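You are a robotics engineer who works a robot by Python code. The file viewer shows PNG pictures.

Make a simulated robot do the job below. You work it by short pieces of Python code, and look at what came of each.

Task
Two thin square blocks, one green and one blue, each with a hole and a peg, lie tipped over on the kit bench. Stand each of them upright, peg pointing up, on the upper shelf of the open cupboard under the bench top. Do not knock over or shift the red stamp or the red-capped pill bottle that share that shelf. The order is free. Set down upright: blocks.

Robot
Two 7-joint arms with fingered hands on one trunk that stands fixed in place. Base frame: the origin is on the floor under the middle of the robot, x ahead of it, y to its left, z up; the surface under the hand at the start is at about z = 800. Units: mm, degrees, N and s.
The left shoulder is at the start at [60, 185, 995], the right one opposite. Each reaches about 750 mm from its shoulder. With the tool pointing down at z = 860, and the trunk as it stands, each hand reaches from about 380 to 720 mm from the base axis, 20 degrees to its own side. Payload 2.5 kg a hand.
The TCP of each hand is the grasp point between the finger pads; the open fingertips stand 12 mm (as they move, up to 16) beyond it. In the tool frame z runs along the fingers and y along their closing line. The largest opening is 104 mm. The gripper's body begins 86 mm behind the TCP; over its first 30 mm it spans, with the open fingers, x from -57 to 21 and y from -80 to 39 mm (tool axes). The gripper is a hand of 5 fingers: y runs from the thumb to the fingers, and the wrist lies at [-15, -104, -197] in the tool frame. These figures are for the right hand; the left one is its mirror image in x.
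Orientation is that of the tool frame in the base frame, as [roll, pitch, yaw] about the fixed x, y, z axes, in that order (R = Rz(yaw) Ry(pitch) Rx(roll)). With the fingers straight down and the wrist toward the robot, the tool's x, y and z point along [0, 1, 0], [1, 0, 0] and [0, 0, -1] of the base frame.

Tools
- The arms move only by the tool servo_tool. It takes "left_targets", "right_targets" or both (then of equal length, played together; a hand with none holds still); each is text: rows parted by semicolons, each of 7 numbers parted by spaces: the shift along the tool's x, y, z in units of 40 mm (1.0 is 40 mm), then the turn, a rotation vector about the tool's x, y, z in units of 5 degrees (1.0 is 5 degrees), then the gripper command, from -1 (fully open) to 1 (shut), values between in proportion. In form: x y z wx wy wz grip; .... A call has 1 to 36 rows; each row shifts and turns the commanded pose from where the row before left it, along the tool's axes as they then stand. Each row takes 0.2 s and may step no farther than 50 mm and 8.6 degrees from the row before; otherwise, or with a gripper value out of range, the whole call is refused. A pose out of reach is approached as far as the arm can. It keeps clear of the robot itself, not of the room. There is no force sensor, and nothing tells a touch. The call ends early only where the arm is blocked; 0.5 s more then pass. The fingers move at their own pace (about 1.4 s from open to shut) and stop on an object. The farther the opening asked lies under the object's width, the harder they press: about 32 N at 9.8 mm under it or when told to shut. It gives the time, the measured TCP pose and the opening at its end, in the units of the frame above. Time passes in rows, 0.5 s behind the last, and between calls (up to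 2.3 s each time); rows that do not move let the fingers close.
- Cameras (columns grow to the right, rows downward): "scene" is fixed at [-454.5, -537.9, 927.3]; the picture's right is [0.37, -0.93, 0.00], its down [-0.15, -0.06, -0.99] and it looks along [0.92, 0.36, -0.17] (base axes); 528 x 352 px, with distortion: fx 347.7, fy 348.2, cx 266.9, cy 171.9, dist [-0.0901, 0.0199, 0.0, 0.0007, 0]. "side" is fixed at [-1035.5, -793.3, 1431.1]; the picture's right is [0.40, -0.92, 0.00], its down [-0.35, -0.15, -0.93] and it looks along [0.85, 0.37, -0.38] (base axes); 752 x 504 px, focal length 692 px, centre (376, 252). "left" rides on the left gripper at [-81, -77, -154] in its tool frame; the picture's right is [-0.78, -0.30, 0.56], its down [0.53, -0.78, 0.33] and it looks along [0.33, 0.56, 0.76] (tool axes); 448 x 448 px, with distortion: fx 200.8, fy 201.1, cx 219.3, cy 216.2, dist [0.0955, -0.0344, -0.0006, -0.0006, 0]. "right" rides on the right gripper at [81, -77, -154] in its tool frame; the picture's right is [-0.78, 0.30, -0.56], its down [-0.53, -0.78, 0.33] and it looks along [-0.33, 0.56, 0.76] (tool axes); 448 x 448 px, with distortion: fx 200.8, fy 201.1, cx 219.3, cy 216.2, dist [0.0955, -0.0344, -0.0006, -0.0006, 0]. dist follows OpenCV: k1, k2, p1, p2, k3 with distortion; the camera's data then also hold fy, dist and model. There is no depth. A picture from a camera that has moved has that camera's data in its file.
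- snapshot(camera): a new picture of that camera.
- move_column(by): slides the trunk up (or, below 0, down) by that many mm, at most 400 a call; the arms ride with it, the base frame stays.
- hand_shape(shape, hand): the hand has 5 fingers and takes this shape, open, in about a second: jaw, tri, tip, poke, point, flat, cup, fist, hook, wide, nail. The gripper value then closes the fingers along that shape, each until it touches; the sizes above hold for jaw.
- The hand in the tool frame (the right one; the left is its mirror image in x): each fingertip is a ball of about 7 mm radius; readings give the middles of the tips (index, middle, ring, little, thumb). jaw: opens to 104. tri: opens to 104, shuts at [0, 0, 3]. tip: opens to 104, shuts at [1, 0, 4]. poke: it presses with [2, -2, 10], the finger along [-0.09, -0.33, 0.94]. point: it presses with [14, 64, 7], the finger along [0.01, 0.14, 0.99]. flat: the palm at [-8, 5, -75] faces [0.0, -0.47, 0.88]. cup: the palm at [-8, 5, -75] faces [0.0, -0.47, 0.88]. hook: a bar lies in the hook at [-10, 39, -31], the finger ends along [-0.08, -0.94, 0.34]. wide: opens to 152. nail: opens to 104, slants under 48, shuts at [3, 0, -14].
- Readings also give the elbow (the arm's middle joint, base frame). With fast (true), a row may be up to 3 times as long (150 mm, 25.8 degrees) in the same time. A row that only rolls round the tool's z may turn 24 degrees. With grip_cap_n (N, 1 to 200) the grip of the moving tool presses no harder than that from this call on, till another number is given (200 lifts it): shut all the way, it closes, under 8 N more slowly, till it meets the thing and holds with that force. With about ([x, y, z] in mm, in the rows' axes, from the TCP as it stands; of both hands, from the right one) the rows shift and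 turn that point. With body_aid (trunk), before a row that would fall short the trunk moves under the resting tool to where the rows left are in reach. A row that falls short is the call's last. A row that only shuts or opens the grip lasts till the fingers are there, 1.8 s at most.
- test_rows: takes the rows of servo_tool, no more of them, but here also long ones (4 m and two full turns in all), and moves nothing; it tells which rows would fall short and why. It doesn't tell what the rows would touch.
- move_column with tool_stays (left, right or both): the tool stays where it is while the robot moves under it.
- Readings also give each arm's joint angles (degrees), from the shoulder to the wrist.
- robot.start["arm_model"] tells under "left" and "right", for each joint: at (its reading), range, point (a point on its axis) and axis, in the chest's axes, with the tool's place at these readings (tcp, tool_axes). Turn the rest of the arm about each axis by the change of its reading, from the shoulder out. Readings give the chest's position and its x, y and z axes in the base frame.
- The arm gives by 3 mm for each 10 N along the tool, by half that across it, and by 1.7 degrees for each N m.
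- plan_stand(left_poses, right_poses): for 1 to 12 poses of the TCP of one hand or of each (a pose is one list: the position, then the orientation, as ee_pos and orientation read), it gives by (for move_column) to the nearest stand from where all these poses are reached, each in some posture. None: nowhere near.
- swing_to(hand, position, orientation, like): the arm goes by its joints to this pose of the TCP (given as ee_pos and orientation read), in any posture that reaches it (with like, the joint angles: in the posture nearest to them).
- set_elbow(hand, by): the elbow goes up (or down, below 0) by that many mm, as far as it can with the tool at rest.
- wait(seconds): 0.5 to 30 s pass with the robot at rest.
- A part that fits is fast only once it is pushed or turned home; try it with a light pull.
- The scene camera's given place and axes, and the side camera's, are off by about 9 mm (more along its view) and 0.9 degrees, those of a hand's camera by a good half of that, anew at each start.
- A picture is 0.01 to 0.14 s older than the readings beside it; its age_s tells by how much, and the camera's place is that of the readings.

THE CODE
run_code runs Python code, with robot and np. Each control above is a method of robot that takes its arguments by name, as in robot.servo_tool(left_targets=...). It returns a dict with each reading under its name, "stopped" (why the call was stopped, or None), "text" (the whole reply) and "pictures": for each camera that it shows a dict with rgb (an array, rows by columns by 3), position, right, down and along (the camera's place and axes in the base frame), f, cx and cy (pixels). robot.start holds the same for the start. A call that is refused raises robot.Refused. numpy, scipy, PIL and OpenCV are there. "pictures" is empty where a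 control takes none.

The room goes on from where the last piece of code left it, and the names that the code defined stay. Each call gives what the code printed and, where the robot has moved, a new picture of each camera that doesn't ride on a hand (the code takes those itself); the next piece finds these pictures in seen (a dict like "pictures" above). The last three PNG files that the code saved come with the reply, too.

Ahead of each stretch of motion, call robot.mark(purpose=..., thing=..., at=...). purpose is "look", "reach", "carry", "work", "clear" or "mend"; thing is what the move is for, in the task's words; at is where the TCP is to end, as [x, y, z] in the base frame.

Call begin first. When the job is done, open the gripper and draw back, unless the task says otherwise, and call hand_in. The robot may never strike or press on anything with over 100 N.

Request:
begin()

```text
The code runs in /workdir/runs/start0.
time: 0.0
left_ee_pos: [529.3, -3.2, 1011.5]
left_orientation: [-180.0, -0.1, 90.0]
left_width: 103.0
left_shape: jaw
left_fingertips: [[-6.2, 57.2, 2.7], [10.6, 59.0, 4.4], [28.3, 60.1, 0.0], [43.0, 56.4, -18.9], [0.8, -58.8, 2.3]]
left_joint angles: [94.9, 0.4, -43.5, 69.9, 39.5, -113.0, 44.4]
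left_elbow: [328.6, 171.2, 1030.0]
right_ee_pos: [377.8, -398.0, 1078.3]
right_orientation: [-179.9, 0.0, 90.0]
right_width: 103.9
right_shape: jaw
right_fingertips: [[5.1, 58.6, 3.4], [-11.1, 59.6, 3.7], [-27.6, 58.6, 0.2], [-42.7, 56.9, -19.3], [-0.3, -58.6, 2.6]]
right_joint angles: [5.2, 116.2, 30.2, 83.9, 112.3, -88.0, 7.2]
right_elbow: [64.4, -423.1, 1121.0]
trunk travel left (down, up): [-550.0, 300.0]
chest position: [1.8, -1.5, 996.0]
chest axes: [[1.0, -0.0004, -0.0034], [0.0004, 1.0, 0.0021], [0.0034, -0.0021, 1.0]]
at 0 s; pictures: scene, side
```

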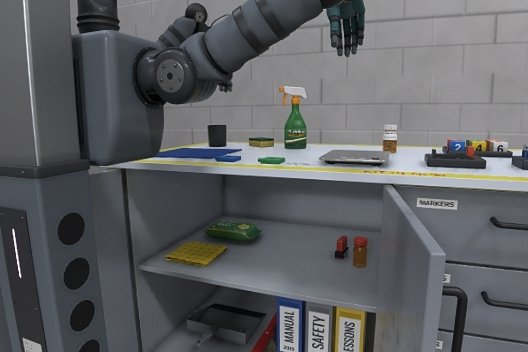

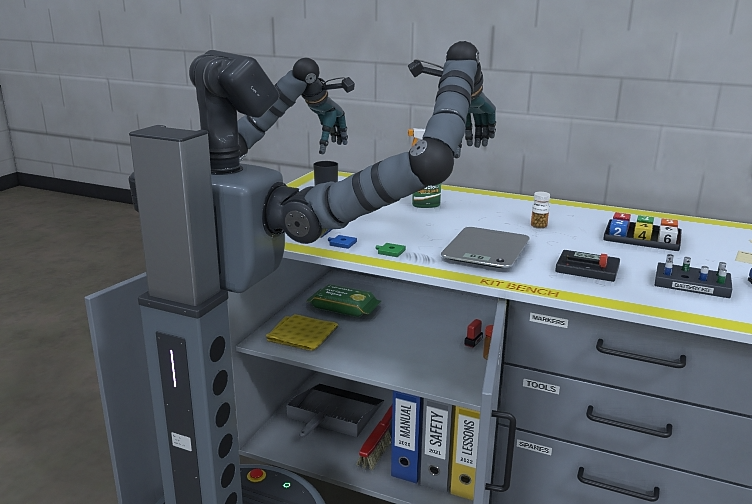

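```python
from PIL import Image
import json
print({k:(v if k not in('pictures','text') else None) for k,v in robot.start.items()})
P={}
for c in ['scene','side','left','right']:
    r=robot.snapshot(camera=c)
    P[c]=r['pictures'][c]
    print(c,{k:v for k,v in P[c].items() if k!='rgb'})
def up(img,s,box=None,fn=None):
    im=Image.fromarray(img)
    if box: im=im.crop(box)
    im=im.resize((int(im.width*s),int(im.height*s)),Image.BICUBIC)
    if fn: im.save(fn)
    return im
up(P['left']['rgb'],2,None,'l.png');up(P['right']['rgb'],2,None,'r.png')
up(P['side']['rgb'],6,(300,200,470,290),'s.png')
```

```text
{'stopped': None, 'text': None, 'time': 0.0, 'left_ee_pos': [529.3, -3.2, 1011.5], 'left_orientation': [-180.0, -0.1, 90.0], 'left_width': 103.0, 'left_shape': 'jaw', 'left_fingertips': [[-6.2, 57.2, 2.7], [10.6, 59.0, 4.4], [28.3, 60.1, 0.0], [43.0, 56.4, -18.9], [0.8, -58.8, 2.3]], 'left_joint angles': [94.9, 0.4, -43.5, 69.9, 39.5, -113.0, 44.4], 'left_elbow': [328.6, 171.2, 1030.0], 'right_ee_pos': [377.8, -398.0, 1078.3], 'right_orientation': [-179.9, 0.0, 90.0], 'right_width': 103.9, 'right_shape': 'jaw', 'right_fingertips': [[5.1, 58.6, 3.4], [-11.1, 59.6, 3.7], [-27.6, 58.6, 0.2], [-42.7, 56.9, -19.3], [-0.3, -58.6, 2.6]], 'right_joint angles': [5.2, 116.2, 30.2, 83.9, 112.3, -88.0, 7.2], 'right_elbow': [64.4, -423.1, 1121.0], 'trunk travel left (down, up)': [-550.0, 300.0], 'chest position': [1.8, -1.5, 996.0], 'chest axes': [[1.0, -0.0004, -0.0034], [0.0004, 1.0, 0.0021], [0.0034, -0.0021, 1.0]], 'pictures': None, 'arm_model': {'left': {'at': [94.85, 0.43, -43.49, 69.92, 39.48, -112.98, 44.44], 'range': [[-66.0, 170.0], [-23.0, 147.0], [-147.0, 147.0], [2.0, 144.0], [-164.0, 164.0], [-115.0, 115.0], [-172.0, 172.0]], 'point': [[56.6, 126.9, -0.1], [56.6, 187.1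, -0.2], [137.3, 187.7, 6.9], [324.4, 175.4, 38.0], [366.9, 127.9, 92.7], [416.6, 16.5, 215.9], [450.0, 16.4, 172.2]], 'axis': [[0.0, -1.0, 0.0021], [-0.088, 0.0021, 0.9961], [-0.9961, -0.0077, -0.088], [0.066, -0.7268, -0.6836], [-0.2869, 0.6423, -0.7107], [-0.5566, -0.7156, -0.4221], [-0.6058, 0.0019, 0.7956]], 'slides': [False, False, False, False, False, False, False], 'tcp': [522.1, 1.0, 19.2], 'tool_axes': [[-0.0006, 1.0, -0.0029], [1.0, 0.0006, 0.005], [0.005, -0.0029, -1.0]]}, 'right': {'at': [5.17, 116.19, 30.19, 83.9, 112.31, -88.02, 7.16], 'range': [[-66.0, 170.0], [-23.0, 147.0], [-147.0, 147.0], [2.0, 144.0], [-164.0, 164.0], [-115.0, 115.0], [-172.0, 172.0]], 'point': [[56.6, -122.7, 0.4], [56.6, -182.9, 0.5], [53.3, -255.5, 36.3], [61.8, -420.5, 130.3], [125.3, -428.5, 184.7], [265.6, -406.5, 284.2], [299.0, -406.7, 240.4]], 'axis': [[0.0, -1.0, 0.0021], [-0.9956, -0.0002, -0.0935], [-0.0413, -0.8964, 0.4412], [-0.5732, 0.383, 0.7244], [0.8094, 0.1266, 0.5735], [0.0992, -0.9919, 0.0789], [0.6064, -0.0026, -0.7951]], 'slides': [False, False, False, False, False, False, False], 'tcp': [371.2, -392.2, 87.5], 'tool_axes': [[0.0, 1.0, -0.0033], [1.0, 0.0, 0.0058], [0.0058, -0.0033, -1.0]]}}}
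scene {'position': array([-454.5, -537.9,  927.3]), 'right': array([ 0.3665, -0.9304,  0.    ]), 'down': array([-0.155, -0.061, -0.986]), 'along': array([ 0.9174,  0.3613, -0.1666]), 'f': 347.7, 'cx': 266.9, 'cy': 171.9, 'fy': 348.2, 'dist': array([-0.0901,  0.0199,  0.    ,  0.0007,  0.    ]), 'model': 'radial', 'age_s': 0.034}
side {'position': array([-1035.5,  -793.3,  1431.1]), 'right': array([ 0.397 , -0.9178,  0.    ]), 'down': array([-0.3468, -0.15  , -0.9259]), 'along': array([ 0.8498,  0.3676, -0.3779]), 'f': 692.4, 'cx': 376.0, 'cy': 252.0, 'age_s': 0.044}
left {'position': array([ 451.8,  -85. , 1164.6]), 'right': array([-0.2965, -0.7752, -0.5577]), 'down': array([-0.7775,  0.5351, -0.3305]), 'along': array([ 0.5547,  0.3356, -0.7613]), 'f': 200.8, 'cx': 219.3, 'cy': 216.2, 'fy': 201.1, 'dist': array([ 0.0955, -0.0344, -0.0006, -0.0006,  0.    ]), 'model': 'radial', 'age_s': 0.044}
right {'position': array([ 301. , -315.6, 1232.2]), 'right': array([ 0.2965, -0.7776,  0.5544]), 'down': array([-0.7777, -0.5335, -0.3324]), 'along': array([ 0.5544, -0.3326, -0.7629]), 'f': 200.8, 'cx': 219.3, 'cy': 216.2, 'fy': 201.1, 'dist': array([ 0.0955, -0.0344, -0.0006, -0.0006,  0.    ]), 'model': 'radial', 'age_s': 0.033}
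at 0 s; pictures: l.png, r.png, s.png
```

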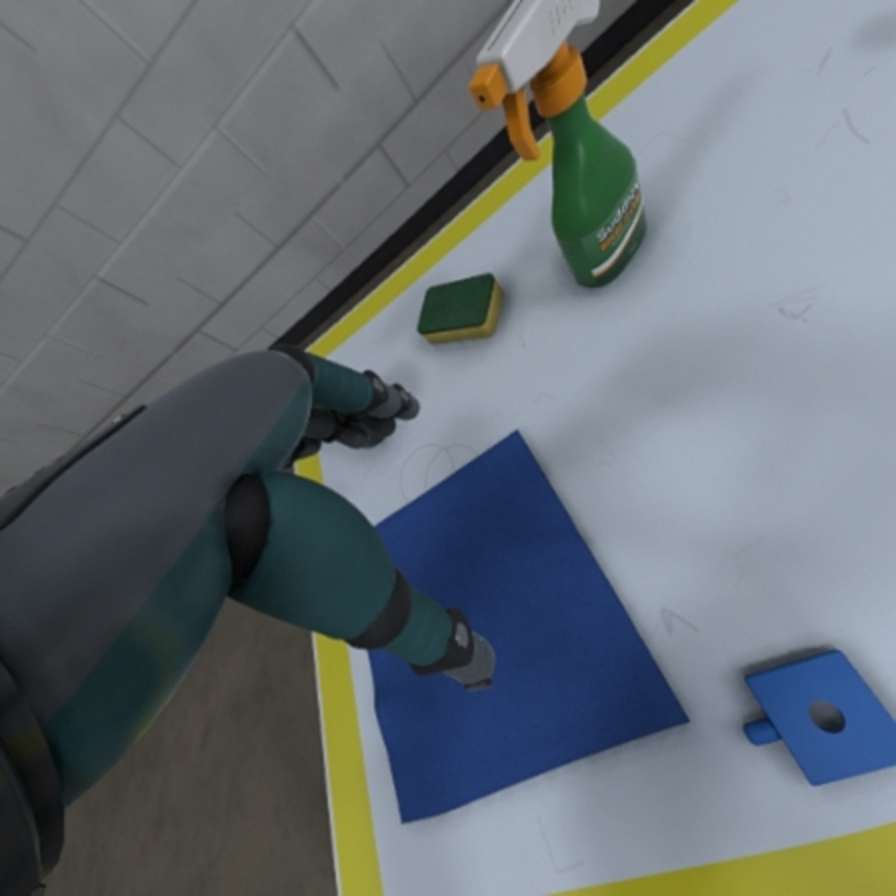

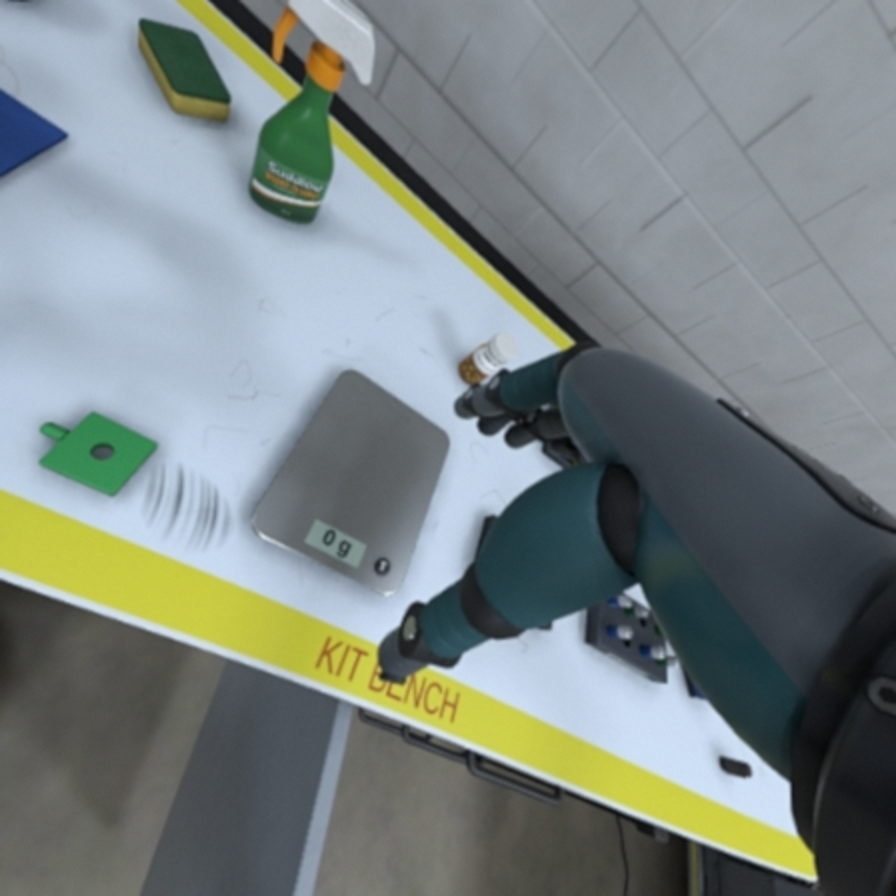

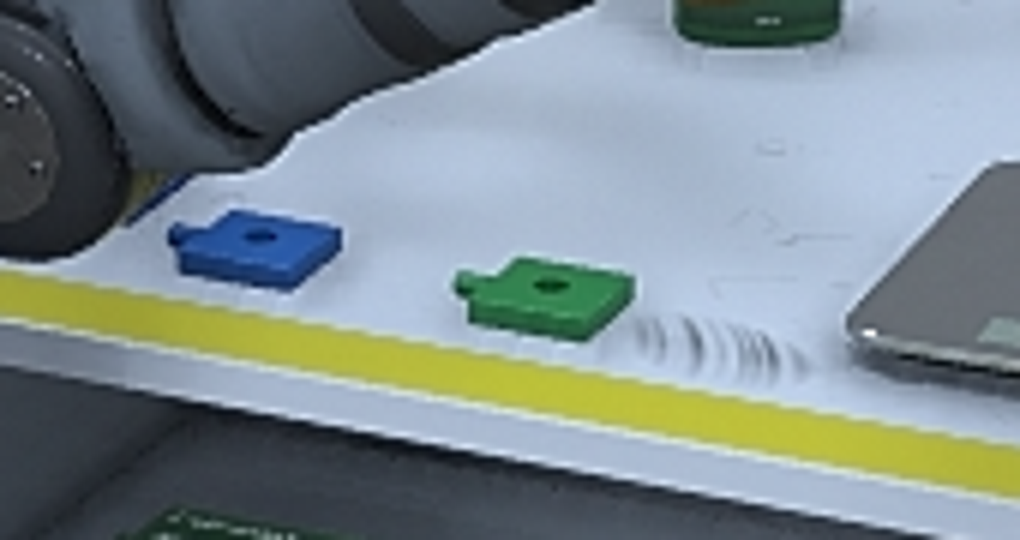

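```python
up(P['scene']['rgb'],4,(100,100,460,352),'a.png')
up(P['side']['rgb'],4,(200,230,530,504),'b.png')
ims=[up(P['left']['rgb'],8,(360,310,448,410)),up(P['right']['rgb'],8,(5,185,95,285))]
W=Image.new('RGB',(1430,800));W.paste(ims[0],(0,0));W.paste(ims[1],(710,0));W.save('c.png')
```

```text
at 0 s; pictures: a.png, b.png, c.png
```

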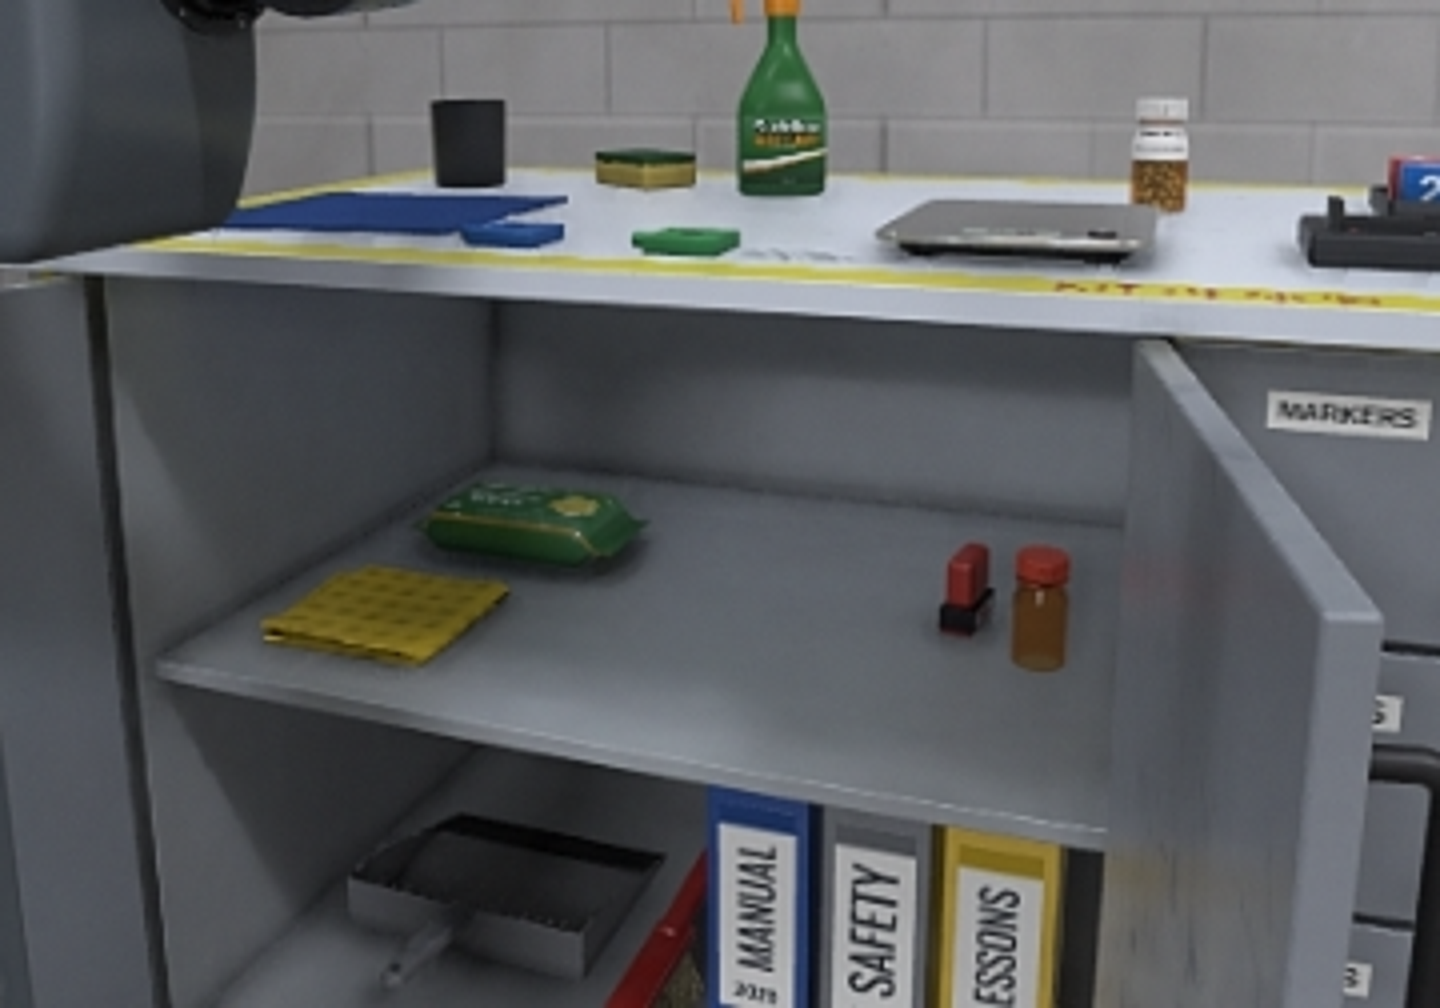

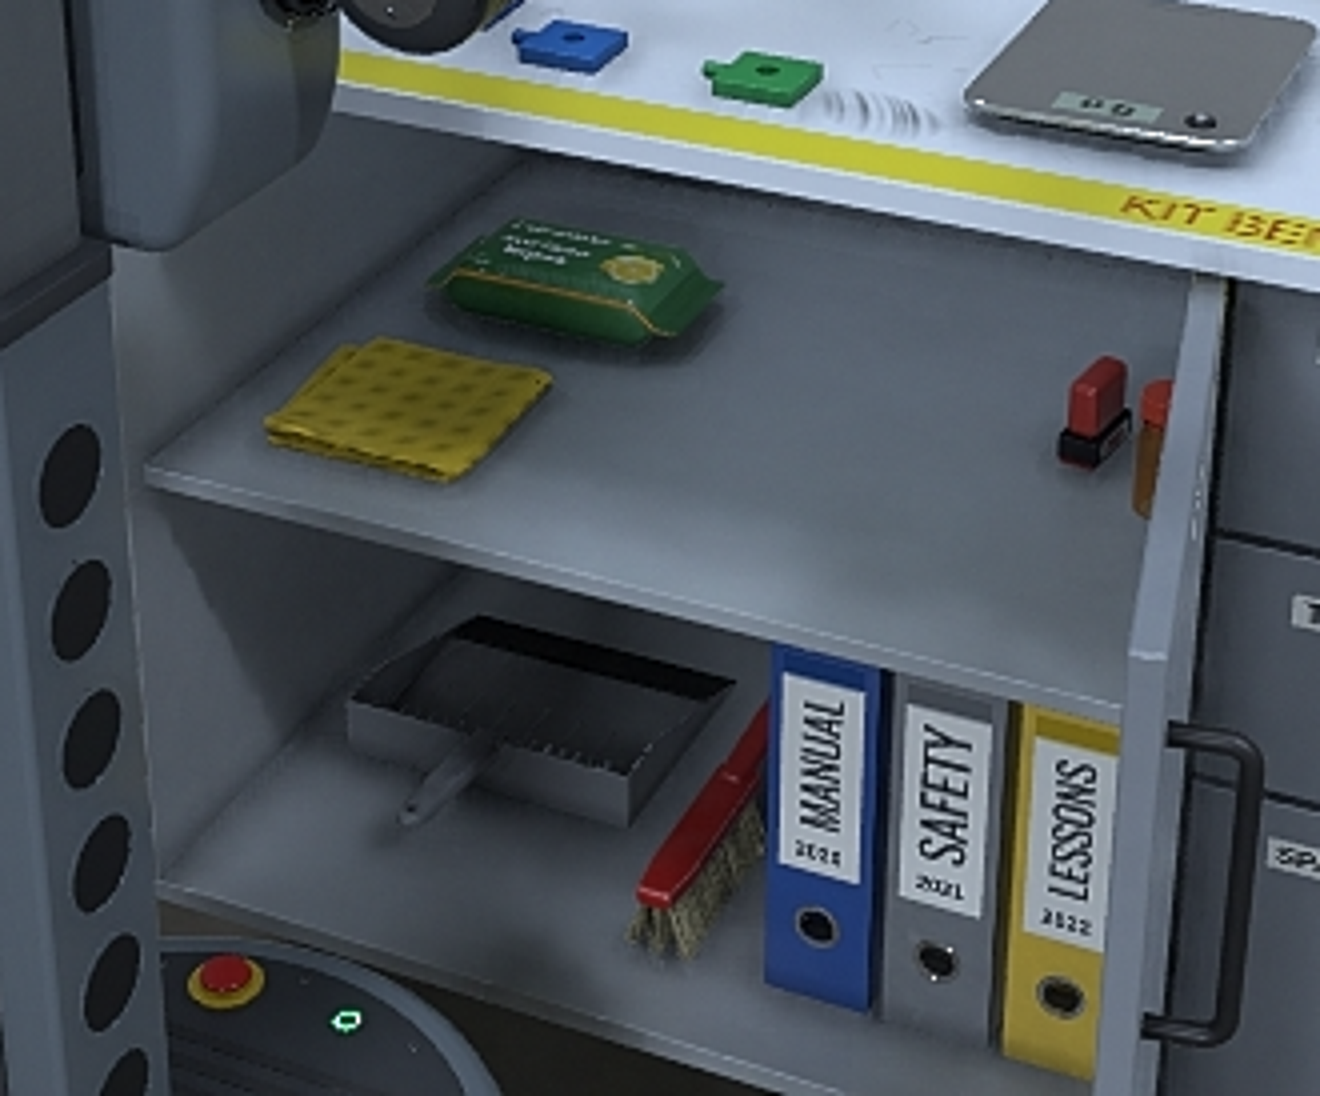

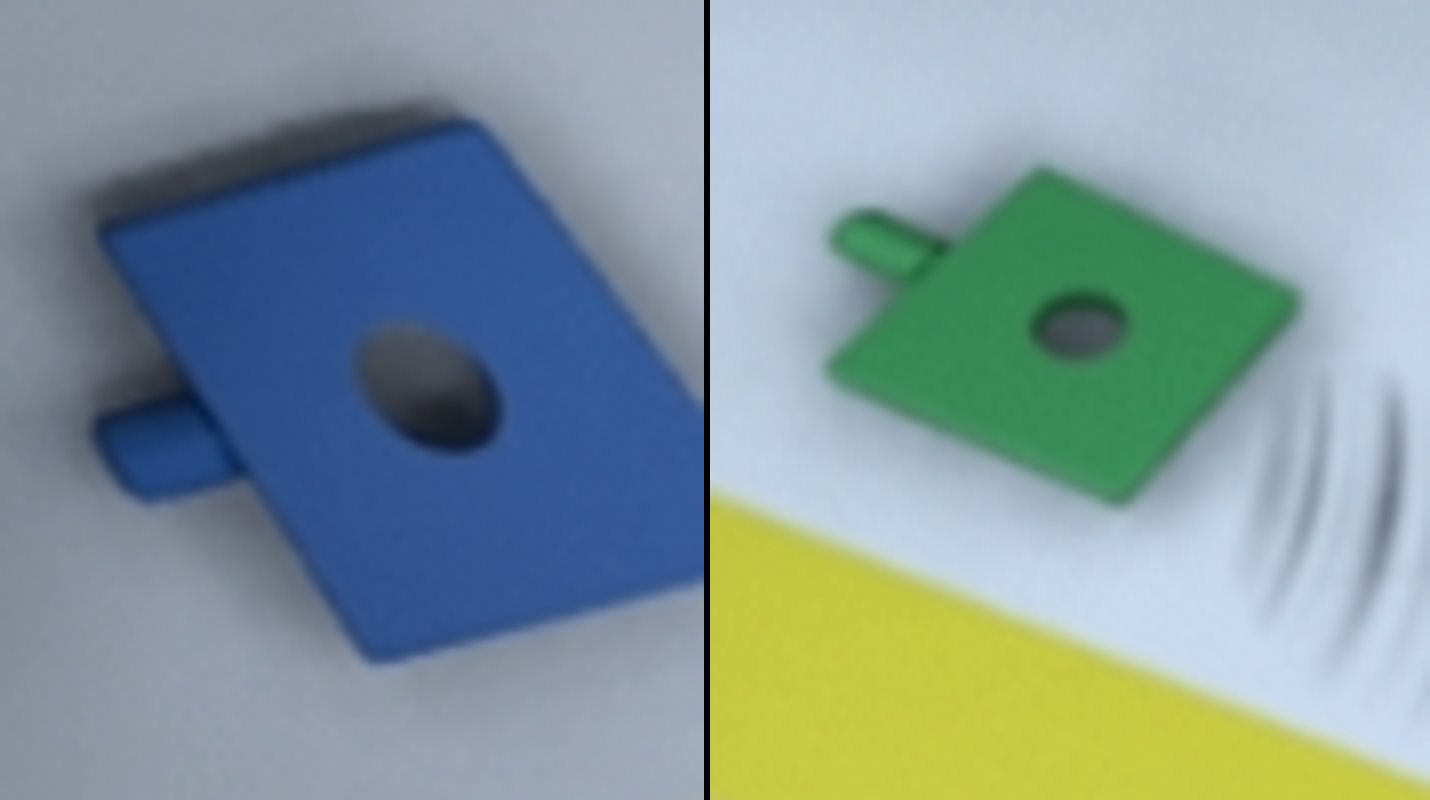

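```python
import cv2
from scipy.spatial.transform import Rotation as Rot
def Kd(c):
    K=np.array([[c['f'],0,c['cx']],[0,c.get('fy',c['f']),c['cy']],[0,0,1.]])
    return K,np.array(c.get('dist',np.zeros(5)),float)
def ray(c,u,v):
    K,d=Kd(c)
    x,y=cv2.undistortPointsIter(np.array([[[u,v]]],float),K,d,None,None,(3,100,1e-9))[0,0]
    r=x*np.array(c['right'])+y*np.array(c['down'])+np.array(c['along'])
    return np.array(c['position'],float),r/np.linalg.norm(r)
def onz(c,u,v,z):
    o,r=ray(c,u,v);return o+r*(z-o[2])/r[2]
def onx(c,u,v,x):
    o,r=ray(c,u,v);return o+r*(x-o[0])/r[0]
def proj(c,p):
    p=np.atleast_2d(np.array(p,float))-c['position']
    q=p@np.array([c['right'],c['down'],c['along']]).T
    K,d=Kd(c)
    return cv2.projectPoints(q,np.zeros(3),np.zeros(3),K,d)[0].reshape(-1,2)
def tri(*obs):
    A=np.zeros((3,3));b=np.zeros(3);L=[]
    for c,u,v in obs:
        o,r=ray(c,u,v);M=np.eye(3)-np.outer(r,r);A+=M;b+=M@o;L.append((M,o))
    p=np.linalg.solve(A,b)
    return p.round(1),[round(float(np.linalg.norm(M@(p-o))),1) for M,o in L]
np.set_printoptions(suppress=True,precision=1,linewidth=150)
sc,sd,L,R=P['scene'],P['side'],P['left'],P['right']
A=lambda u,v:(sc,100+u/4,100+v/4)
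B=lambda u,v:(sd,200+u/4,230+v/4)
S=lambda u,v:(sd,300+u/6,200+v/6)
Lc=lambda u,v:(L,360+u/8,310+v/8)
Rc=lambda u,v:(R,5+(u-710)/8,185+v/8)
print('green hole',tri(Rc(1080,326),S(550,286),A(692,230)))
print('blue hole',tri(Lc(428,388),S(261,236),A(520,225)))
print('bottle base',tri((L,612/2,255/2),(R,292/2,195/2)))
print('sponge', tri((L,492/2,273/2),(R,230/2,97/2)),tri((L,418/2,331/2),(R,140/2,20/2)))
print('cloth corner',tri((L,519/2,431/2),(R,68/2,135/2),A(568,199)))
for z in (812,815,820):
    print(z)
    g=np.array([onz(*Rc(*p),z) for p in [(1042,163),(1305,295),(1122,508),(822,370)]]);print(g,np.linalg.norm(g-np.roll(g,1,0),axis=1),onz(*Rc(1080,326),z),onz(*Rc(835,230),z-6))
    g=np.array([onz(*Lc(*p),z) for p in [(100,237),(480,118),(370,668)]]);print(g,np.linalg.norm(g-np.roll(g,1,0),axis=1),onz(*Lc(428,388),z),onz(*Lc(110,465),z-6))
print('shelf FL',tri(A(158,662),B(145,466)))
print('stamp top',tri(A(970,548),B(1100,362)))
print('stamp foot',tri(A(958,637),B(1078,470)))
print('cloth',tri(A(420,662),B(452,480)),tri(A(510,588),B(552,375)),tri(A(262,625),B(265,425)))
print('door top',tri(A(1325,617),B(1130,655)),tri(A(1380,620),B(1167,657)))
print('binder',tri(A(708,790),B(773,645)))
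print('wipes',tri(A(650,520),B(724,285)),tri(A(415,525),B(428,283)))
print('edge', [onz(R,u/2,v/2,800) for u,v in [(0,578),(220,655),(500,765),(780,878)]])
print('edge side', [onz(*B(u,v),800) for u,v in [(340,85),(800,170),(1300,262)]])
```

```text
green hole (array([ 396.6, -220. ,  812.2]), [5.0, 4.9, 0.1])
blue hole (array([397.6, -88.7, 811.6]), [1.0, 3.3, 4.0])
bottle base (array([ 780.5, -180.2,  808.8]), [8.3, 8.3])
sponge (array([832.9, -72.7, 833. ]), [2.7, 2.7]) (array([847.9,  41.5, 822.6]), [4.1, 4.1])
cloth corner (array([660. ,  -8.4, 798.2]), [1.8, 2.9, 4.4])
812
[[ 423.9 -199.5  812. ]
 [ 423.6 -251.3  812. ]
 [ 370.4 -252.3  812. ]
 [ 371.6 -199.5  812. ]] [52.3 51.8 53.2 52.8] [ 398.1 -224.8  812. ] [ 396.4 -182.2  806. ]
[[ 422.6  -62.6  812. ]
 [ 422.7 -114.6  812. ]
 [ 370.9  -61.7  812. ]] [51.7 52.  74. ] [396.7 -88.2 812. ] [396.8 -45.5 806. ]
815
[[ 423.  -200.3  815. ]
 [ 422.7 -251.8  815. ]
 [ 369.9 -252.7  815. ]
 [ 371.1 -200.3  815. ]] [51.9 51.5 52.8 52.4] [ 397.4 -225.4  815. ] [ 395.7 -183.1  809. ]
[[ 422.8  -62.8  815. ]
 [ 423.  -114.3  815. ]
 [ 371.5  -61.9  815. ]] [51.3 51.5 73.4] [397.2 -88.1 815. ] [397.3 -45.8 809. ]
820
[[ 421.6 -201.7  820. ]
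 [ 421.2 -252.5  820. ]
 [ 369.1 -253.5  820. ]
 [ 370.3 -201.7  820. ]] [51.3 50.8 52.2 51.8] [ 396.3 -226.5  820. ] [ 394.6 -184.7  814. ]
[[ 423.3  -63.1  820. ]
 [ 423.4 -113.9  820. ]
 [ 372.7  -62.3  820. ]] [50.6 50.8 72.4] [397.9 -88.1 820. ] [398.  -46.4 814. ]
shelf FL (array([425.2, 285.1, 408.9]), [2.2, 2.2])
stamp top (array([ 627.1, -372.9,  535. ]), [2.2, 2.2])
stamp foot (array([ 568.5, -376.4,  482.4]), [1.3, 1.3])
cloth (array([481.2,  56.8, 423.6]), [2.6, 2.6]) (array([629.1,  49.5, 436.6]), [2.7, 2.7]) (array([477.3, 212.5, 433.9]), [0.6, 0.6])
door top (array([ -85.3, -572.9,  787.3]), [1.9, 1.9]) (array([ -79. , -586.8,  786. ]), [2.1, 2.1])
binder (array([ 334.2, -251.8,  452. ]), [4.0, 4.0])
wipes (array([735.8, -47.4, 482.1]), [3.2, 3.2]) (array([691.2, 189.4, 459.1]), [2.6, 2.6])
edge [array([ 296.8, -231.1,  800. ]), array([ 296.2, -389.5,  800. ]), array([ 293.2, -713. ,  800. ]), array([  287.2, -1299.8,   800. ])]
edge side [array([300.7,  24.5, 800. ]), array([ 293.1, -277.4,  800. ]), array([ 286.5, -560.8,  800. ])]
at 0 s; pictures: none, as the robot has not moved
```

```python
def avg(cam,n=6):
    rs=[robot.snapshot(camera=cam)['pictures'][cam] for _ in range(n)]
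    c=dict(rs[-1]);c['rgb']=np.mean([r['rgb'].astype(float) for r in rs],0).round().astype(np.uint8);return c
def gam(img,g=0.7): return (255*(img/255.)**g).astype(np.uint8)
t0=robot.snapshot(camera='side');print(t0['text'])
up(gam(P['side']['rgb']),3,(280,30,752,400),'a.png')
up(gam(P['scene']['rgb']),4,(200,0,528,260),'b.png')
up(gam(P['right']['rgb']),4,(60,240,448,448),'c.png')
print(robot.test_rows(right_targets='0 1 1 0 0 0 -1'))
```

```text
taken
{'stopped': None, 'text': 'every row is in reach\nright fingertips at the last pose, as now bent (base frame): [[475.0, -390.0, 1036.0], [476.0, -407.0, 1035.0], [476.0, -424.0, 1039.0], [474.0, -439.0, 1058.0], [358.0, -396.0, 1037.0]]', 'every row is in reach': '', 'right fingertips at the last pose, as now bent (base frame)': [[475.0, -390.0, 1036.0], [476.0, -407.0, 1035.0], [476.0, -424.0, 1039.0], [474.0, -439.0, 1058.0], [358.0, -396.0, 1037.0]], 'pictures': {}}
at 0 s; pictures: scene, side, a.png, b.png, c.png
```

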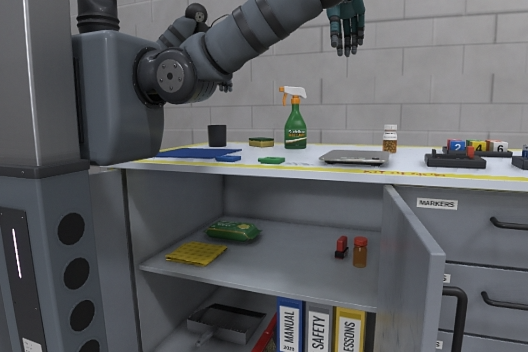

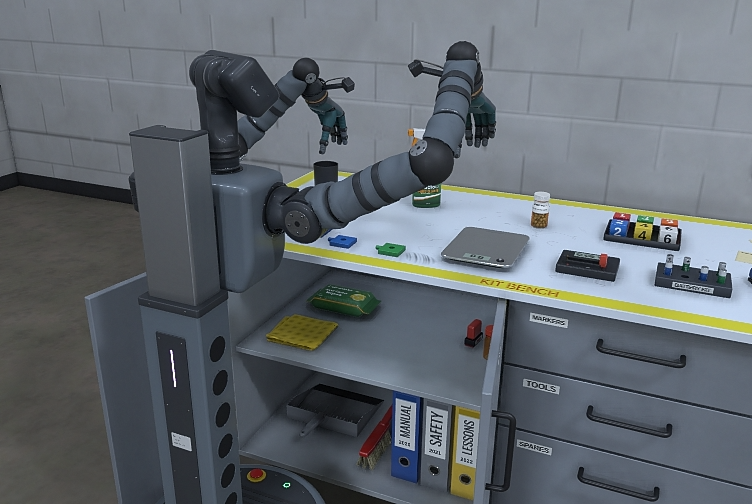

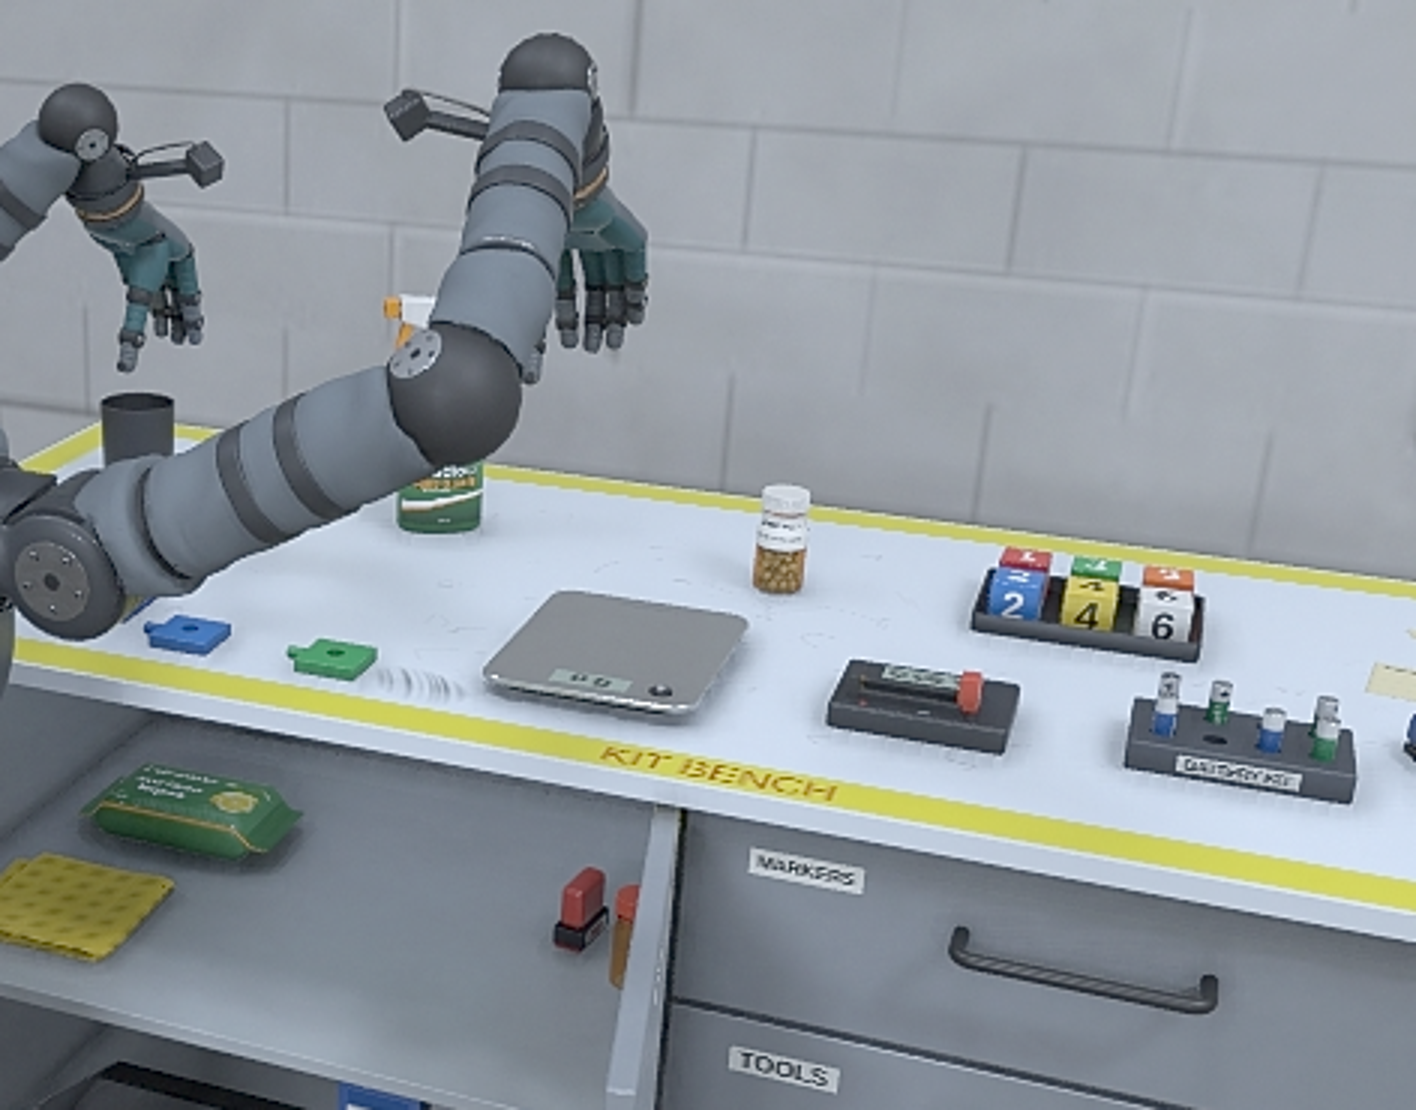

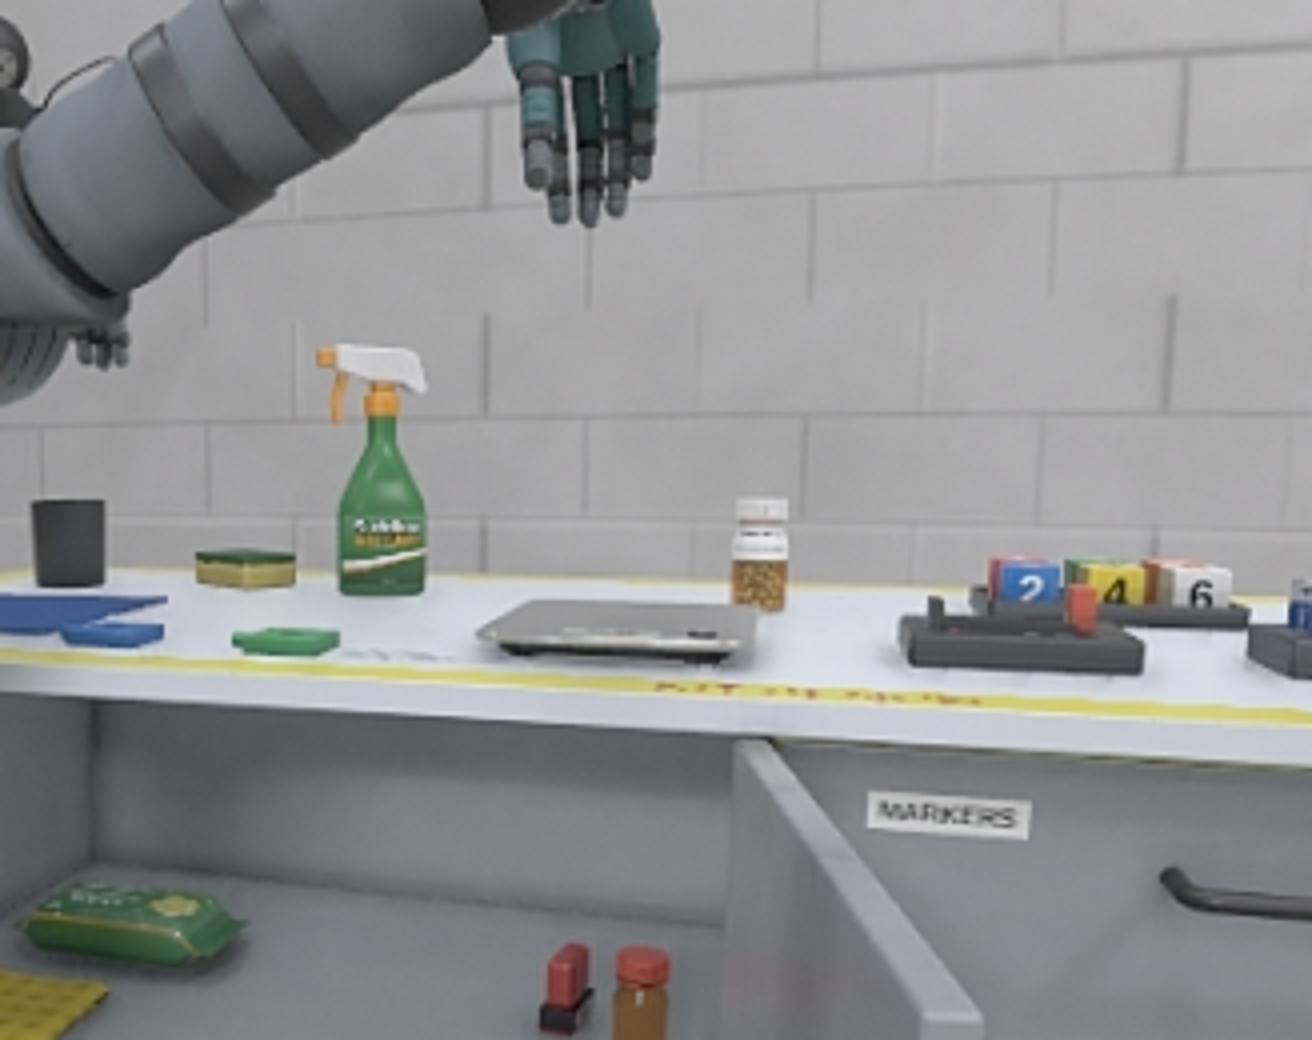

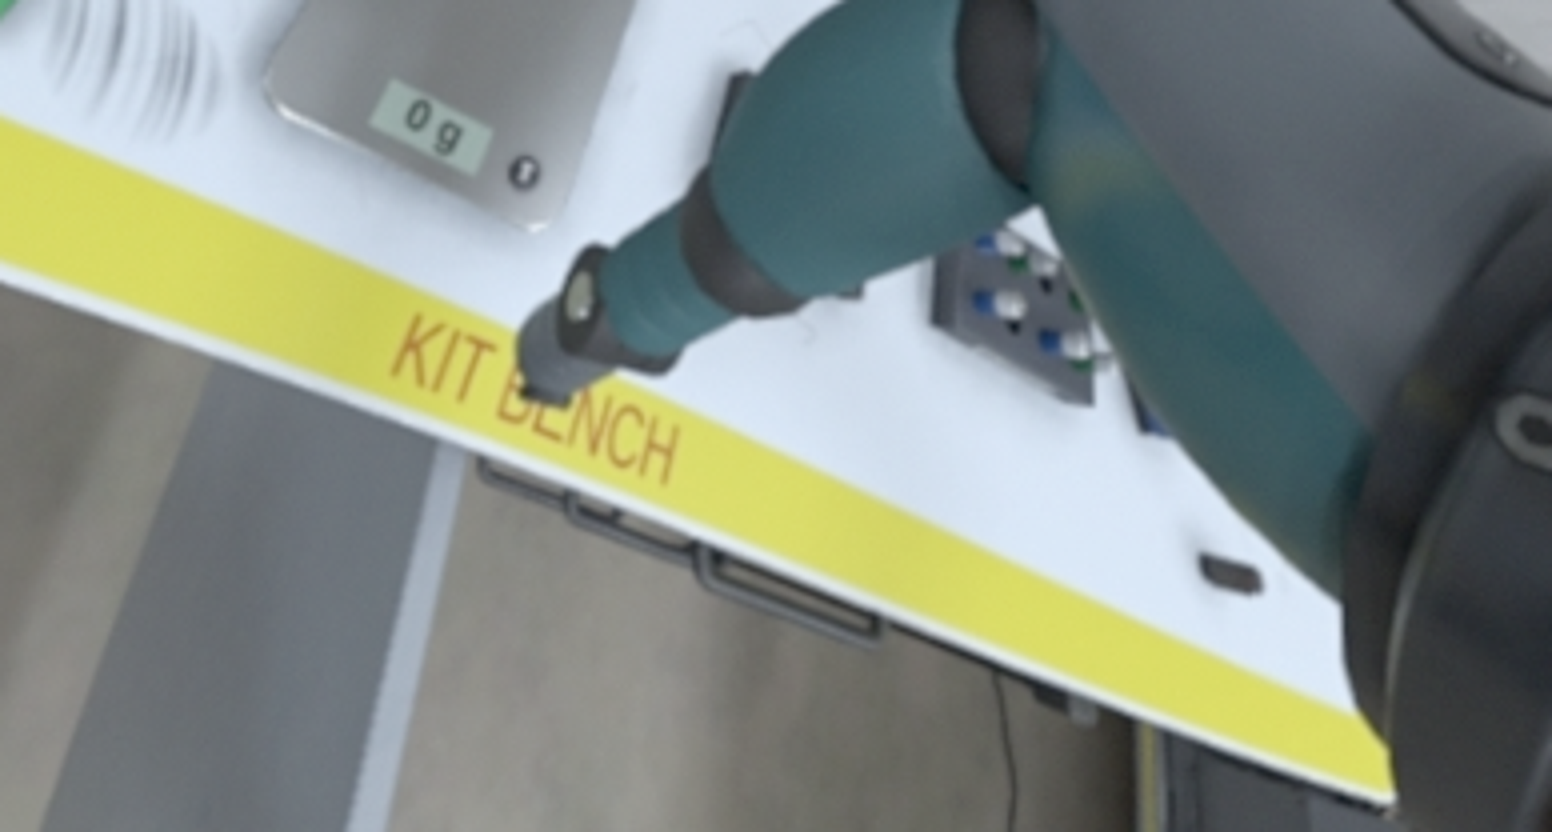

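```python
from scipy.optimize import least_squares
def Rm(o): return Rot.from_euler('xyz',o,degrees=True).as_matrix()
st=robot.start
def tipsb(r,h): return np.array(r[h+'_ee_pos'])+np.array(r[h+'_fingertips'])@Rm(r[h+'_orientation']).T
RT,LT=tipsb(st,'right'),tipsb(st,'left')
cams={'sc':sc,'sd':sd,'L':L,'R':R}
A=lambda u,v:('sc',100+u/4,100+v/4); B=lambda u,v:('sd',200+u/4,230+v/4); S=lambda u,v:('sd',300+u/6,200+v/6)
Lc=lambda u,v:('L',360+u/8,310+v/8); Rc=lambda u,v:('R',5+(u-710)/8,185+v/8)
a=lambda u,v:('sd',280+u/3,30+v/3); b=lambda u,v:('sc',200+u/4,v/4); C=lambda u,v:('R',60+u/4,240+v/4)
L2=lambda u,v:('L',u/2,v/2); R2=lambda u,v:('R',u/2,v/2)
# (obs, constraints dict axis->(name,offset))
pts={
'gh':([Rc(1080,326),S(550,286),A(692,230)],{2:('zb',0)}),
'bh':([Lc(428,388),S(261,236),A(520,225)],{2:('zb',0)}),
'g1':([Rc(1042,165),S(516,257)],{2:('zb',0)}),'g2':([Rc(1303,296),S(636,273)],{2:('zb',0)}),'g3':([Rc(1122,505),S(588,318)],{2:('zb',0)}),'g4':([Rc(824,370),S(468,301)],{2:('zb',0)}),
'b1':([Lc(104,239),S(230,210)],{2:('zb',0)}),'b2':([Lc(480,122),S(343,227)],{2:('zb',0)}),'b4':([Lc(370,666),S(177,252)],{2:('zb',0)}),
'cloth':([L2(519,431),R2(68,135),A(568,199)],{2:('zt',2)}),
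'btn':([C(524,173),a(660,691),b(702,635)],{}),
'K':([C(393,374),a(600,759)],{2:('zt',0)}),'H':([C(668,485),a(831,801),b(978,703)],{2:('zt',0)}),
'pill':([a(786,491),b(762,500),R2(505,346)],{}),
'noz':([L2(484,98),b(320,357),a(387,308)],{}),
'cup':([a(138,402),b(68,501)],{}),
'm1':([a(751,848),b(868,792)],{0:('xd',0)}),'m2':([a(863,869),b(1031,802)],{0:('xd',0)}),'m3':([a(863,893),b(1029,839)],{0:('xd',0)}),'m4':([a(749,872),b(867,826)],{0:('xd',0)}),
'shFL':([A(158,662),B(145,466)],{0:('xs',0),1:('yl',0),2:('zs',0)}),
'shBL':([A(494,462)],{1:('yl',0),2:('zs',0),0:('xb',0)}),
'stamp':([A(958,637),B(1078,470)],{2:('zs',0)}),
'stampT':([A(970,548),B(1100,362)],{}),
'yc1':([A(420,662),B(452,480)],{2:('zs',2)}),'yc2':([A(510,588),B(552,375)],{2:('zs',8)}),'yc3':([A(262,625),B(265,425)],{2:('zs',8)}),
'd1':([A(1325,617),B(1130,655)],{2:('zd',0)}),'d2':([A(1380,620),B(1167,657)],{2:('zd',0)}),
'd3':([C(437,441)],{2:('zd',0)}),'d4':([C(348,828)],{2:('zd',0)}),
'd5':([b(737,741),a(655,806)],{2:('zd',0)}),
'bind':([A(708,790),B(773,645)],{}),
'w1':([A(650,520),B(724,285)],{}),'w2':([A(415,525),B(428,283)],{}),
'pillb':([A(1039,660)],{2:('zs',0)}),
}
del pts['bind']
for i,o in enumerate([A(600,741),A(1100,830),B(600,590),B(1120,706)]): pts['se%d'%i]=([o],{0:('xs',0),2:('zs',0)})
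for i,o in enumerate([A(1110,522)]): pts['sb%d'%i]=([o],{0:('xb',0),2:('zs',0)})
for i,o in enumerate([C(0,276),C(700,545),C(1385,808),B(340,85),B(1300,262),a(1400,911),b(1300,727),b(300,675)]): pts['e%d'%i]=([o],{0:('xe',0),2:('zt',0)})
for i,o in enumerate([b(1300,764),b(300,708),a(1400,939),B(340,112)]): pts['u%d'%i]=([o],{0:('xe',0),2:('zu',0)})
for i,o in enumerate([A(104,280),A(168,1000),B(113,300),B(160,880)]): pts['wl%d'%i]=([o],{0:('xw',0),1:('yl',0)})
fixed=[(RT[0],b(560,213)),(RT[1],b(589,217)),(RT[2],b(617,208)),(RT[3],b(643,171)),(RT[4],b(537,179)),
(RT[0],a(568,340)),(RT[1],a(593,344)),(RT[2],a(615,341)),(RT[3],a(636,316)),(RT[4],a(532,374)),(LT[4],a(127,363))]
G0=dict(zb=812,zt=800,xd=315,xs=340,yl=230,zs=470,xb=800,zd=765,xe=296,zu=770,xw=320,yaw=0)
def corr(c,d):
    c=dict(c);Rr=Rot.from_rotvec(np.radians(d[3:])).as_matrix()
    c['position']=np.array(c['position'])+d[:3]
    for k in('right','down','along'):c[k]=Rr@np.array(c[k])
    return c
names=list(pts);gn=list(G0)
x0=[np.zeros(24),list(G0.values())]
for n in names:
    ob,con=pts[n]
    if 2 in con: p=onz(cams[ob[0][0]],*ob[0][1:],G0[con[2][0]])
    elif 0 in con: p=onx(cams[ob[0][0]],*ob[0][1:],G0[con[0][0]])
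    else: p=tri(*[(cams[o[0]],o[1],o[2]) for o in ob])[0]
    x0.append(p)
x0=np.concatenate(x0)
def unpack(x):
    cs={k:corr(cams[k],x[6*i:6*i+6]) for i,k in enumerate(cams)}
    return cs,dict(zip(gn,x[24:24+len(gn)])),dict(zip(names,x[24+len(gn):].reshape(-1,3)))
def res(x):
    cs,G,X=unpack(x);r=[]
    for i,k in enumerate(cams):
        s=1 if k in('sc','sd') else .55
        r+=list(x[6*i:6*i+3]/(6*s))+list(x[6*i+3:6*i+6]/(.55*s))
    Ry=Rm([0,0,-G['yaw']]);o0=np.array([300,0,0])
    for n in names:
        ob,con=pts[n];q=Ry@(X[n]-o0)+o0
        for o in ob: r+=list((proj(cs[o[0]],X[n])[0]-o[1:])/.6)
        for ax,(g,off) in con.items(): r.append((q[ax]-G[g]-off)/1.)
    for p,o in fixed: r+=list((proj(cs[o[0]],p)[0]-o[1:])/.7)
    r.append((G['zt']-800)/5)
    return np.array(r)
sol=least_squares(res,x0,loss='soft_l1',x_scale='jac',max_nfev=40)
cs,G,X=unpack(sol.x)
cov=np.linalg.inv(sol.jac.T@sol.jac);sg=np.sqrt(np.diag(cov))
print(sol.cost,len(sol.fun));print(sol.x[:24].reshape(4,6).round(2).tolist())
for i,g in enumerate(gn):print(g,round(G[g],1),round(sg[24+i],1))
for n in names:print(n,X[n],[ (proj(cs[o[0]],X[n])[0]-o[1:]).round(1).tolist() for o in pts[n][0]])
print([(proj(cs[o[0]],p)[0]-o[1:]).round(1).tolist() for p,o in fixed])
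```

```text
28.69768696810244 309
[[-5.6, 2.65, 3.75, 0.64, 0.32, -0.71], [-2.8, -6.77, -1.14, -0.29, -0.19, -0.0], [0.18, -4.73, -7.05, -0.26, 0.09, 0.47], [-0.54, 0.57, -5.8, 0.17, -0.1, -0.07]]
zb 812.6 1.6
zt 800.7 1.5
xd 317.5 4.2
xs 351.4 7.6
yl 217.7 7.0
zs 460.3 5.3
xb 930.3 13.9
zd 776.3 2.6
xe 298.0 2.9
zu 782.3 1.7
xw 329.4 7.9
yaw -0.3 0.2
gh [ 397.  -224.6  812.9] [[0.1, 0.0], [0.1, -0.1], [-0.3, 0.5]]
bh [397.7 -95.1 812.9] [[0.1, -0.2], [-0.1, 0.1], [-1.1, 0.2]]
g1 [ 422.1 -199.6  812.4] [[-0.1, 0.0], [0.2, -0.2]]
g2 [ 421.8 -250.7  812.8] [[0.2, -0.0], [-0.4, 0.2]]
g3 [ 370.2 -251.2  812.7] [[0.0, -0.0], [-0.1, 0.2]]
g4 [ 371.  -199.6  812.3] [[-0.0, 0.1], [-0.0, -0.3]]
b1 [422.2 -69.8 812.5] [[-0.1, 0.1], [0.3, -0.1]]
b2 [ 422.8 -120.3  812.5] [[0.1, -0.1], [-0.2, -0.1]]
b4 [372.2 -69.3 812.2] [[0.0, -0.0], [-0.1, -0.4]]
cloth [653.  -16.7 802.8] [[-0.1, 0.1], [0.1, 0.0], [-0.0, 0.1]]
btn [ 411.  -485.5  818.9] [[-0.1, -0.0], [0.1, 0.1], [-0.0, -0.1]]
K [ 311.5 -467.9  800.8] [[-0.3, -0.1], [0.4, -0.0]]
H [ 311.2 -632.2  800.9] [[-0.4, -0.1], [-0.1, -0.6], [0.7, 0.3]]
pill [ 734.7 -510.9  888.6] [[-0.3, 0.2], [0.0, 0.1], [0.5, -0.1]]
noz [ 742.3 -132.  1014.6] [[-0.0, 0.1], [0.5, -0.2], [-0.0, -0.1]]
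cup [780.2 149.  884.8] [[-0.2, 0.0], [0.3, -0.0]]
m1 [ 314.7 -580.5  750.4] [[-0.0, 0.1], [0.0, -0.1]]
m2 [ 314.2 -659.9  750.7] [[0.3, 0.1], [-0.3, -0.0]]
m3 [ 314.3 -661.2  731.4] [[-0.1, 0.2], [0.1, -0.2]]
m4 [ 314.6 -581.   731.5] [[0.1, -0.1], [-0.0, 0.1]]
shFL [352.5 217.4 460.2] [[-0.4, -0.7], [0.1, 0.3]]
shBL [931.3 214.8 460.3] [[0.4, -0.0]]
stamp [ 611.2 -375.6  460.3] [[0.2, -0.1], [-0.1, 0.0]]
stampT [ 664.5 -373.7  518.1] [[-0.3, -0.2], [0.2, 0.2]]
yc1 [420.   13.2 462.3] [[0.0, 0.1], [-0.0, -0.0]]
yc2 [573.3  12.2 468.3] [[-0.0, -0.5], [0.0, 0.3]]
yc3 [424.5 165.8 468.4] [[0.3, 0.1], [-0.2, -0.0]]
d1 [ -65.4 -577.3  776.4] [[-0.0, 0.1], [0.1, -0.0]]
d2 [ -61.4 -592.   776.1] [[-0.0, -0.3], [0.0, 0.4]]
d3 [ 294.1 -511.8  776.3] [[0.0, 0.0]]
d4 [ 169.  -535.2  776.3] [[0.0, 0.0]]
d5 [ 301.2 -512.1  776.3] [[-0.0, 0.1], [0.0, -0.0]]
w1 [730.2 -58.5 486.1] [[-0.2, -0.0], [0.1, 0.0]]
w2 [644.5 152.6 484.4] [[-0.4, 0.1], [0.3, -0.1]]
pillb [ 585.8 -442.7  460.3] [[0.0, 0.0]]
se0 [ 350.8 -170.8  460.8] [[-0.1, 0.6]]
se1 [ 348.9 -505.4  460.3] [[-0.0, 0.0]]
se2 [ 350.3 -132.8  459.7] [[0.1, -2.5]]
se3 [ 349.1 -478.5  460.4] [[-0.0, 0.1]]
sb0 [ 928.1 -475.9  460.6] [[-0.0, 0.6]]
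e0 [ 297.6 -307.9  800.7] [[-0.1, 0.4]]
e1 [ 294.  -661.7  800.7] [[0.1, -0.4]]
e2 [  291.2 -1384.2   800.7] [[-0.0, 0.0]]
e3 [298.   13.2 800.6] [[0.0, -0.1]]
e4 [ 294.9 -569.2  799.9] [[0.1, -0.9]]
e5 [ 293.3 -987.4  801. ] [[-0.0, 0.2]]
e6 [ 294.1 -773.6  800.5] [[0.0, -0.1]]
e7 [ 296.7 -266.5  801. ] [[-0.0, 0.3]]
u0 [ 294.2 -775.5  782.3] [[-0.0, 0.0]]
u1 [ 296.6 -266.4  782.2] [[0.0, -0.1]]
u2 [ 293.1 -991.   782.3] [[-0.0, 0.0]]
u3 [298.1  14.3 782.3] [[-0.0, 0.0]]
wl0 [330.7 217.4 770.8] [[-0.4, 0.0]]
wl1 [330.2 218.  162.5] [[1.1, -0.1]]
wl2 [330.6 217.4 599.2] [[-0.2, 0.0]]
wl3 [330.5 217.6 125.9] [[0.0, -0.0]]
[[0.7, 0.5], [0.1, -0.7], [-0.2, -0.4], [-0.3, 0.2], [0.4, 0.0], [1.1, 0.2], [-0.1, -0.4], [-0.2, -0.1], [-0.0, 0.3], [-0.3, 0.5], [-0.5, 0.3]]
at 0 s; pictures: none, as the robot has not moved
```

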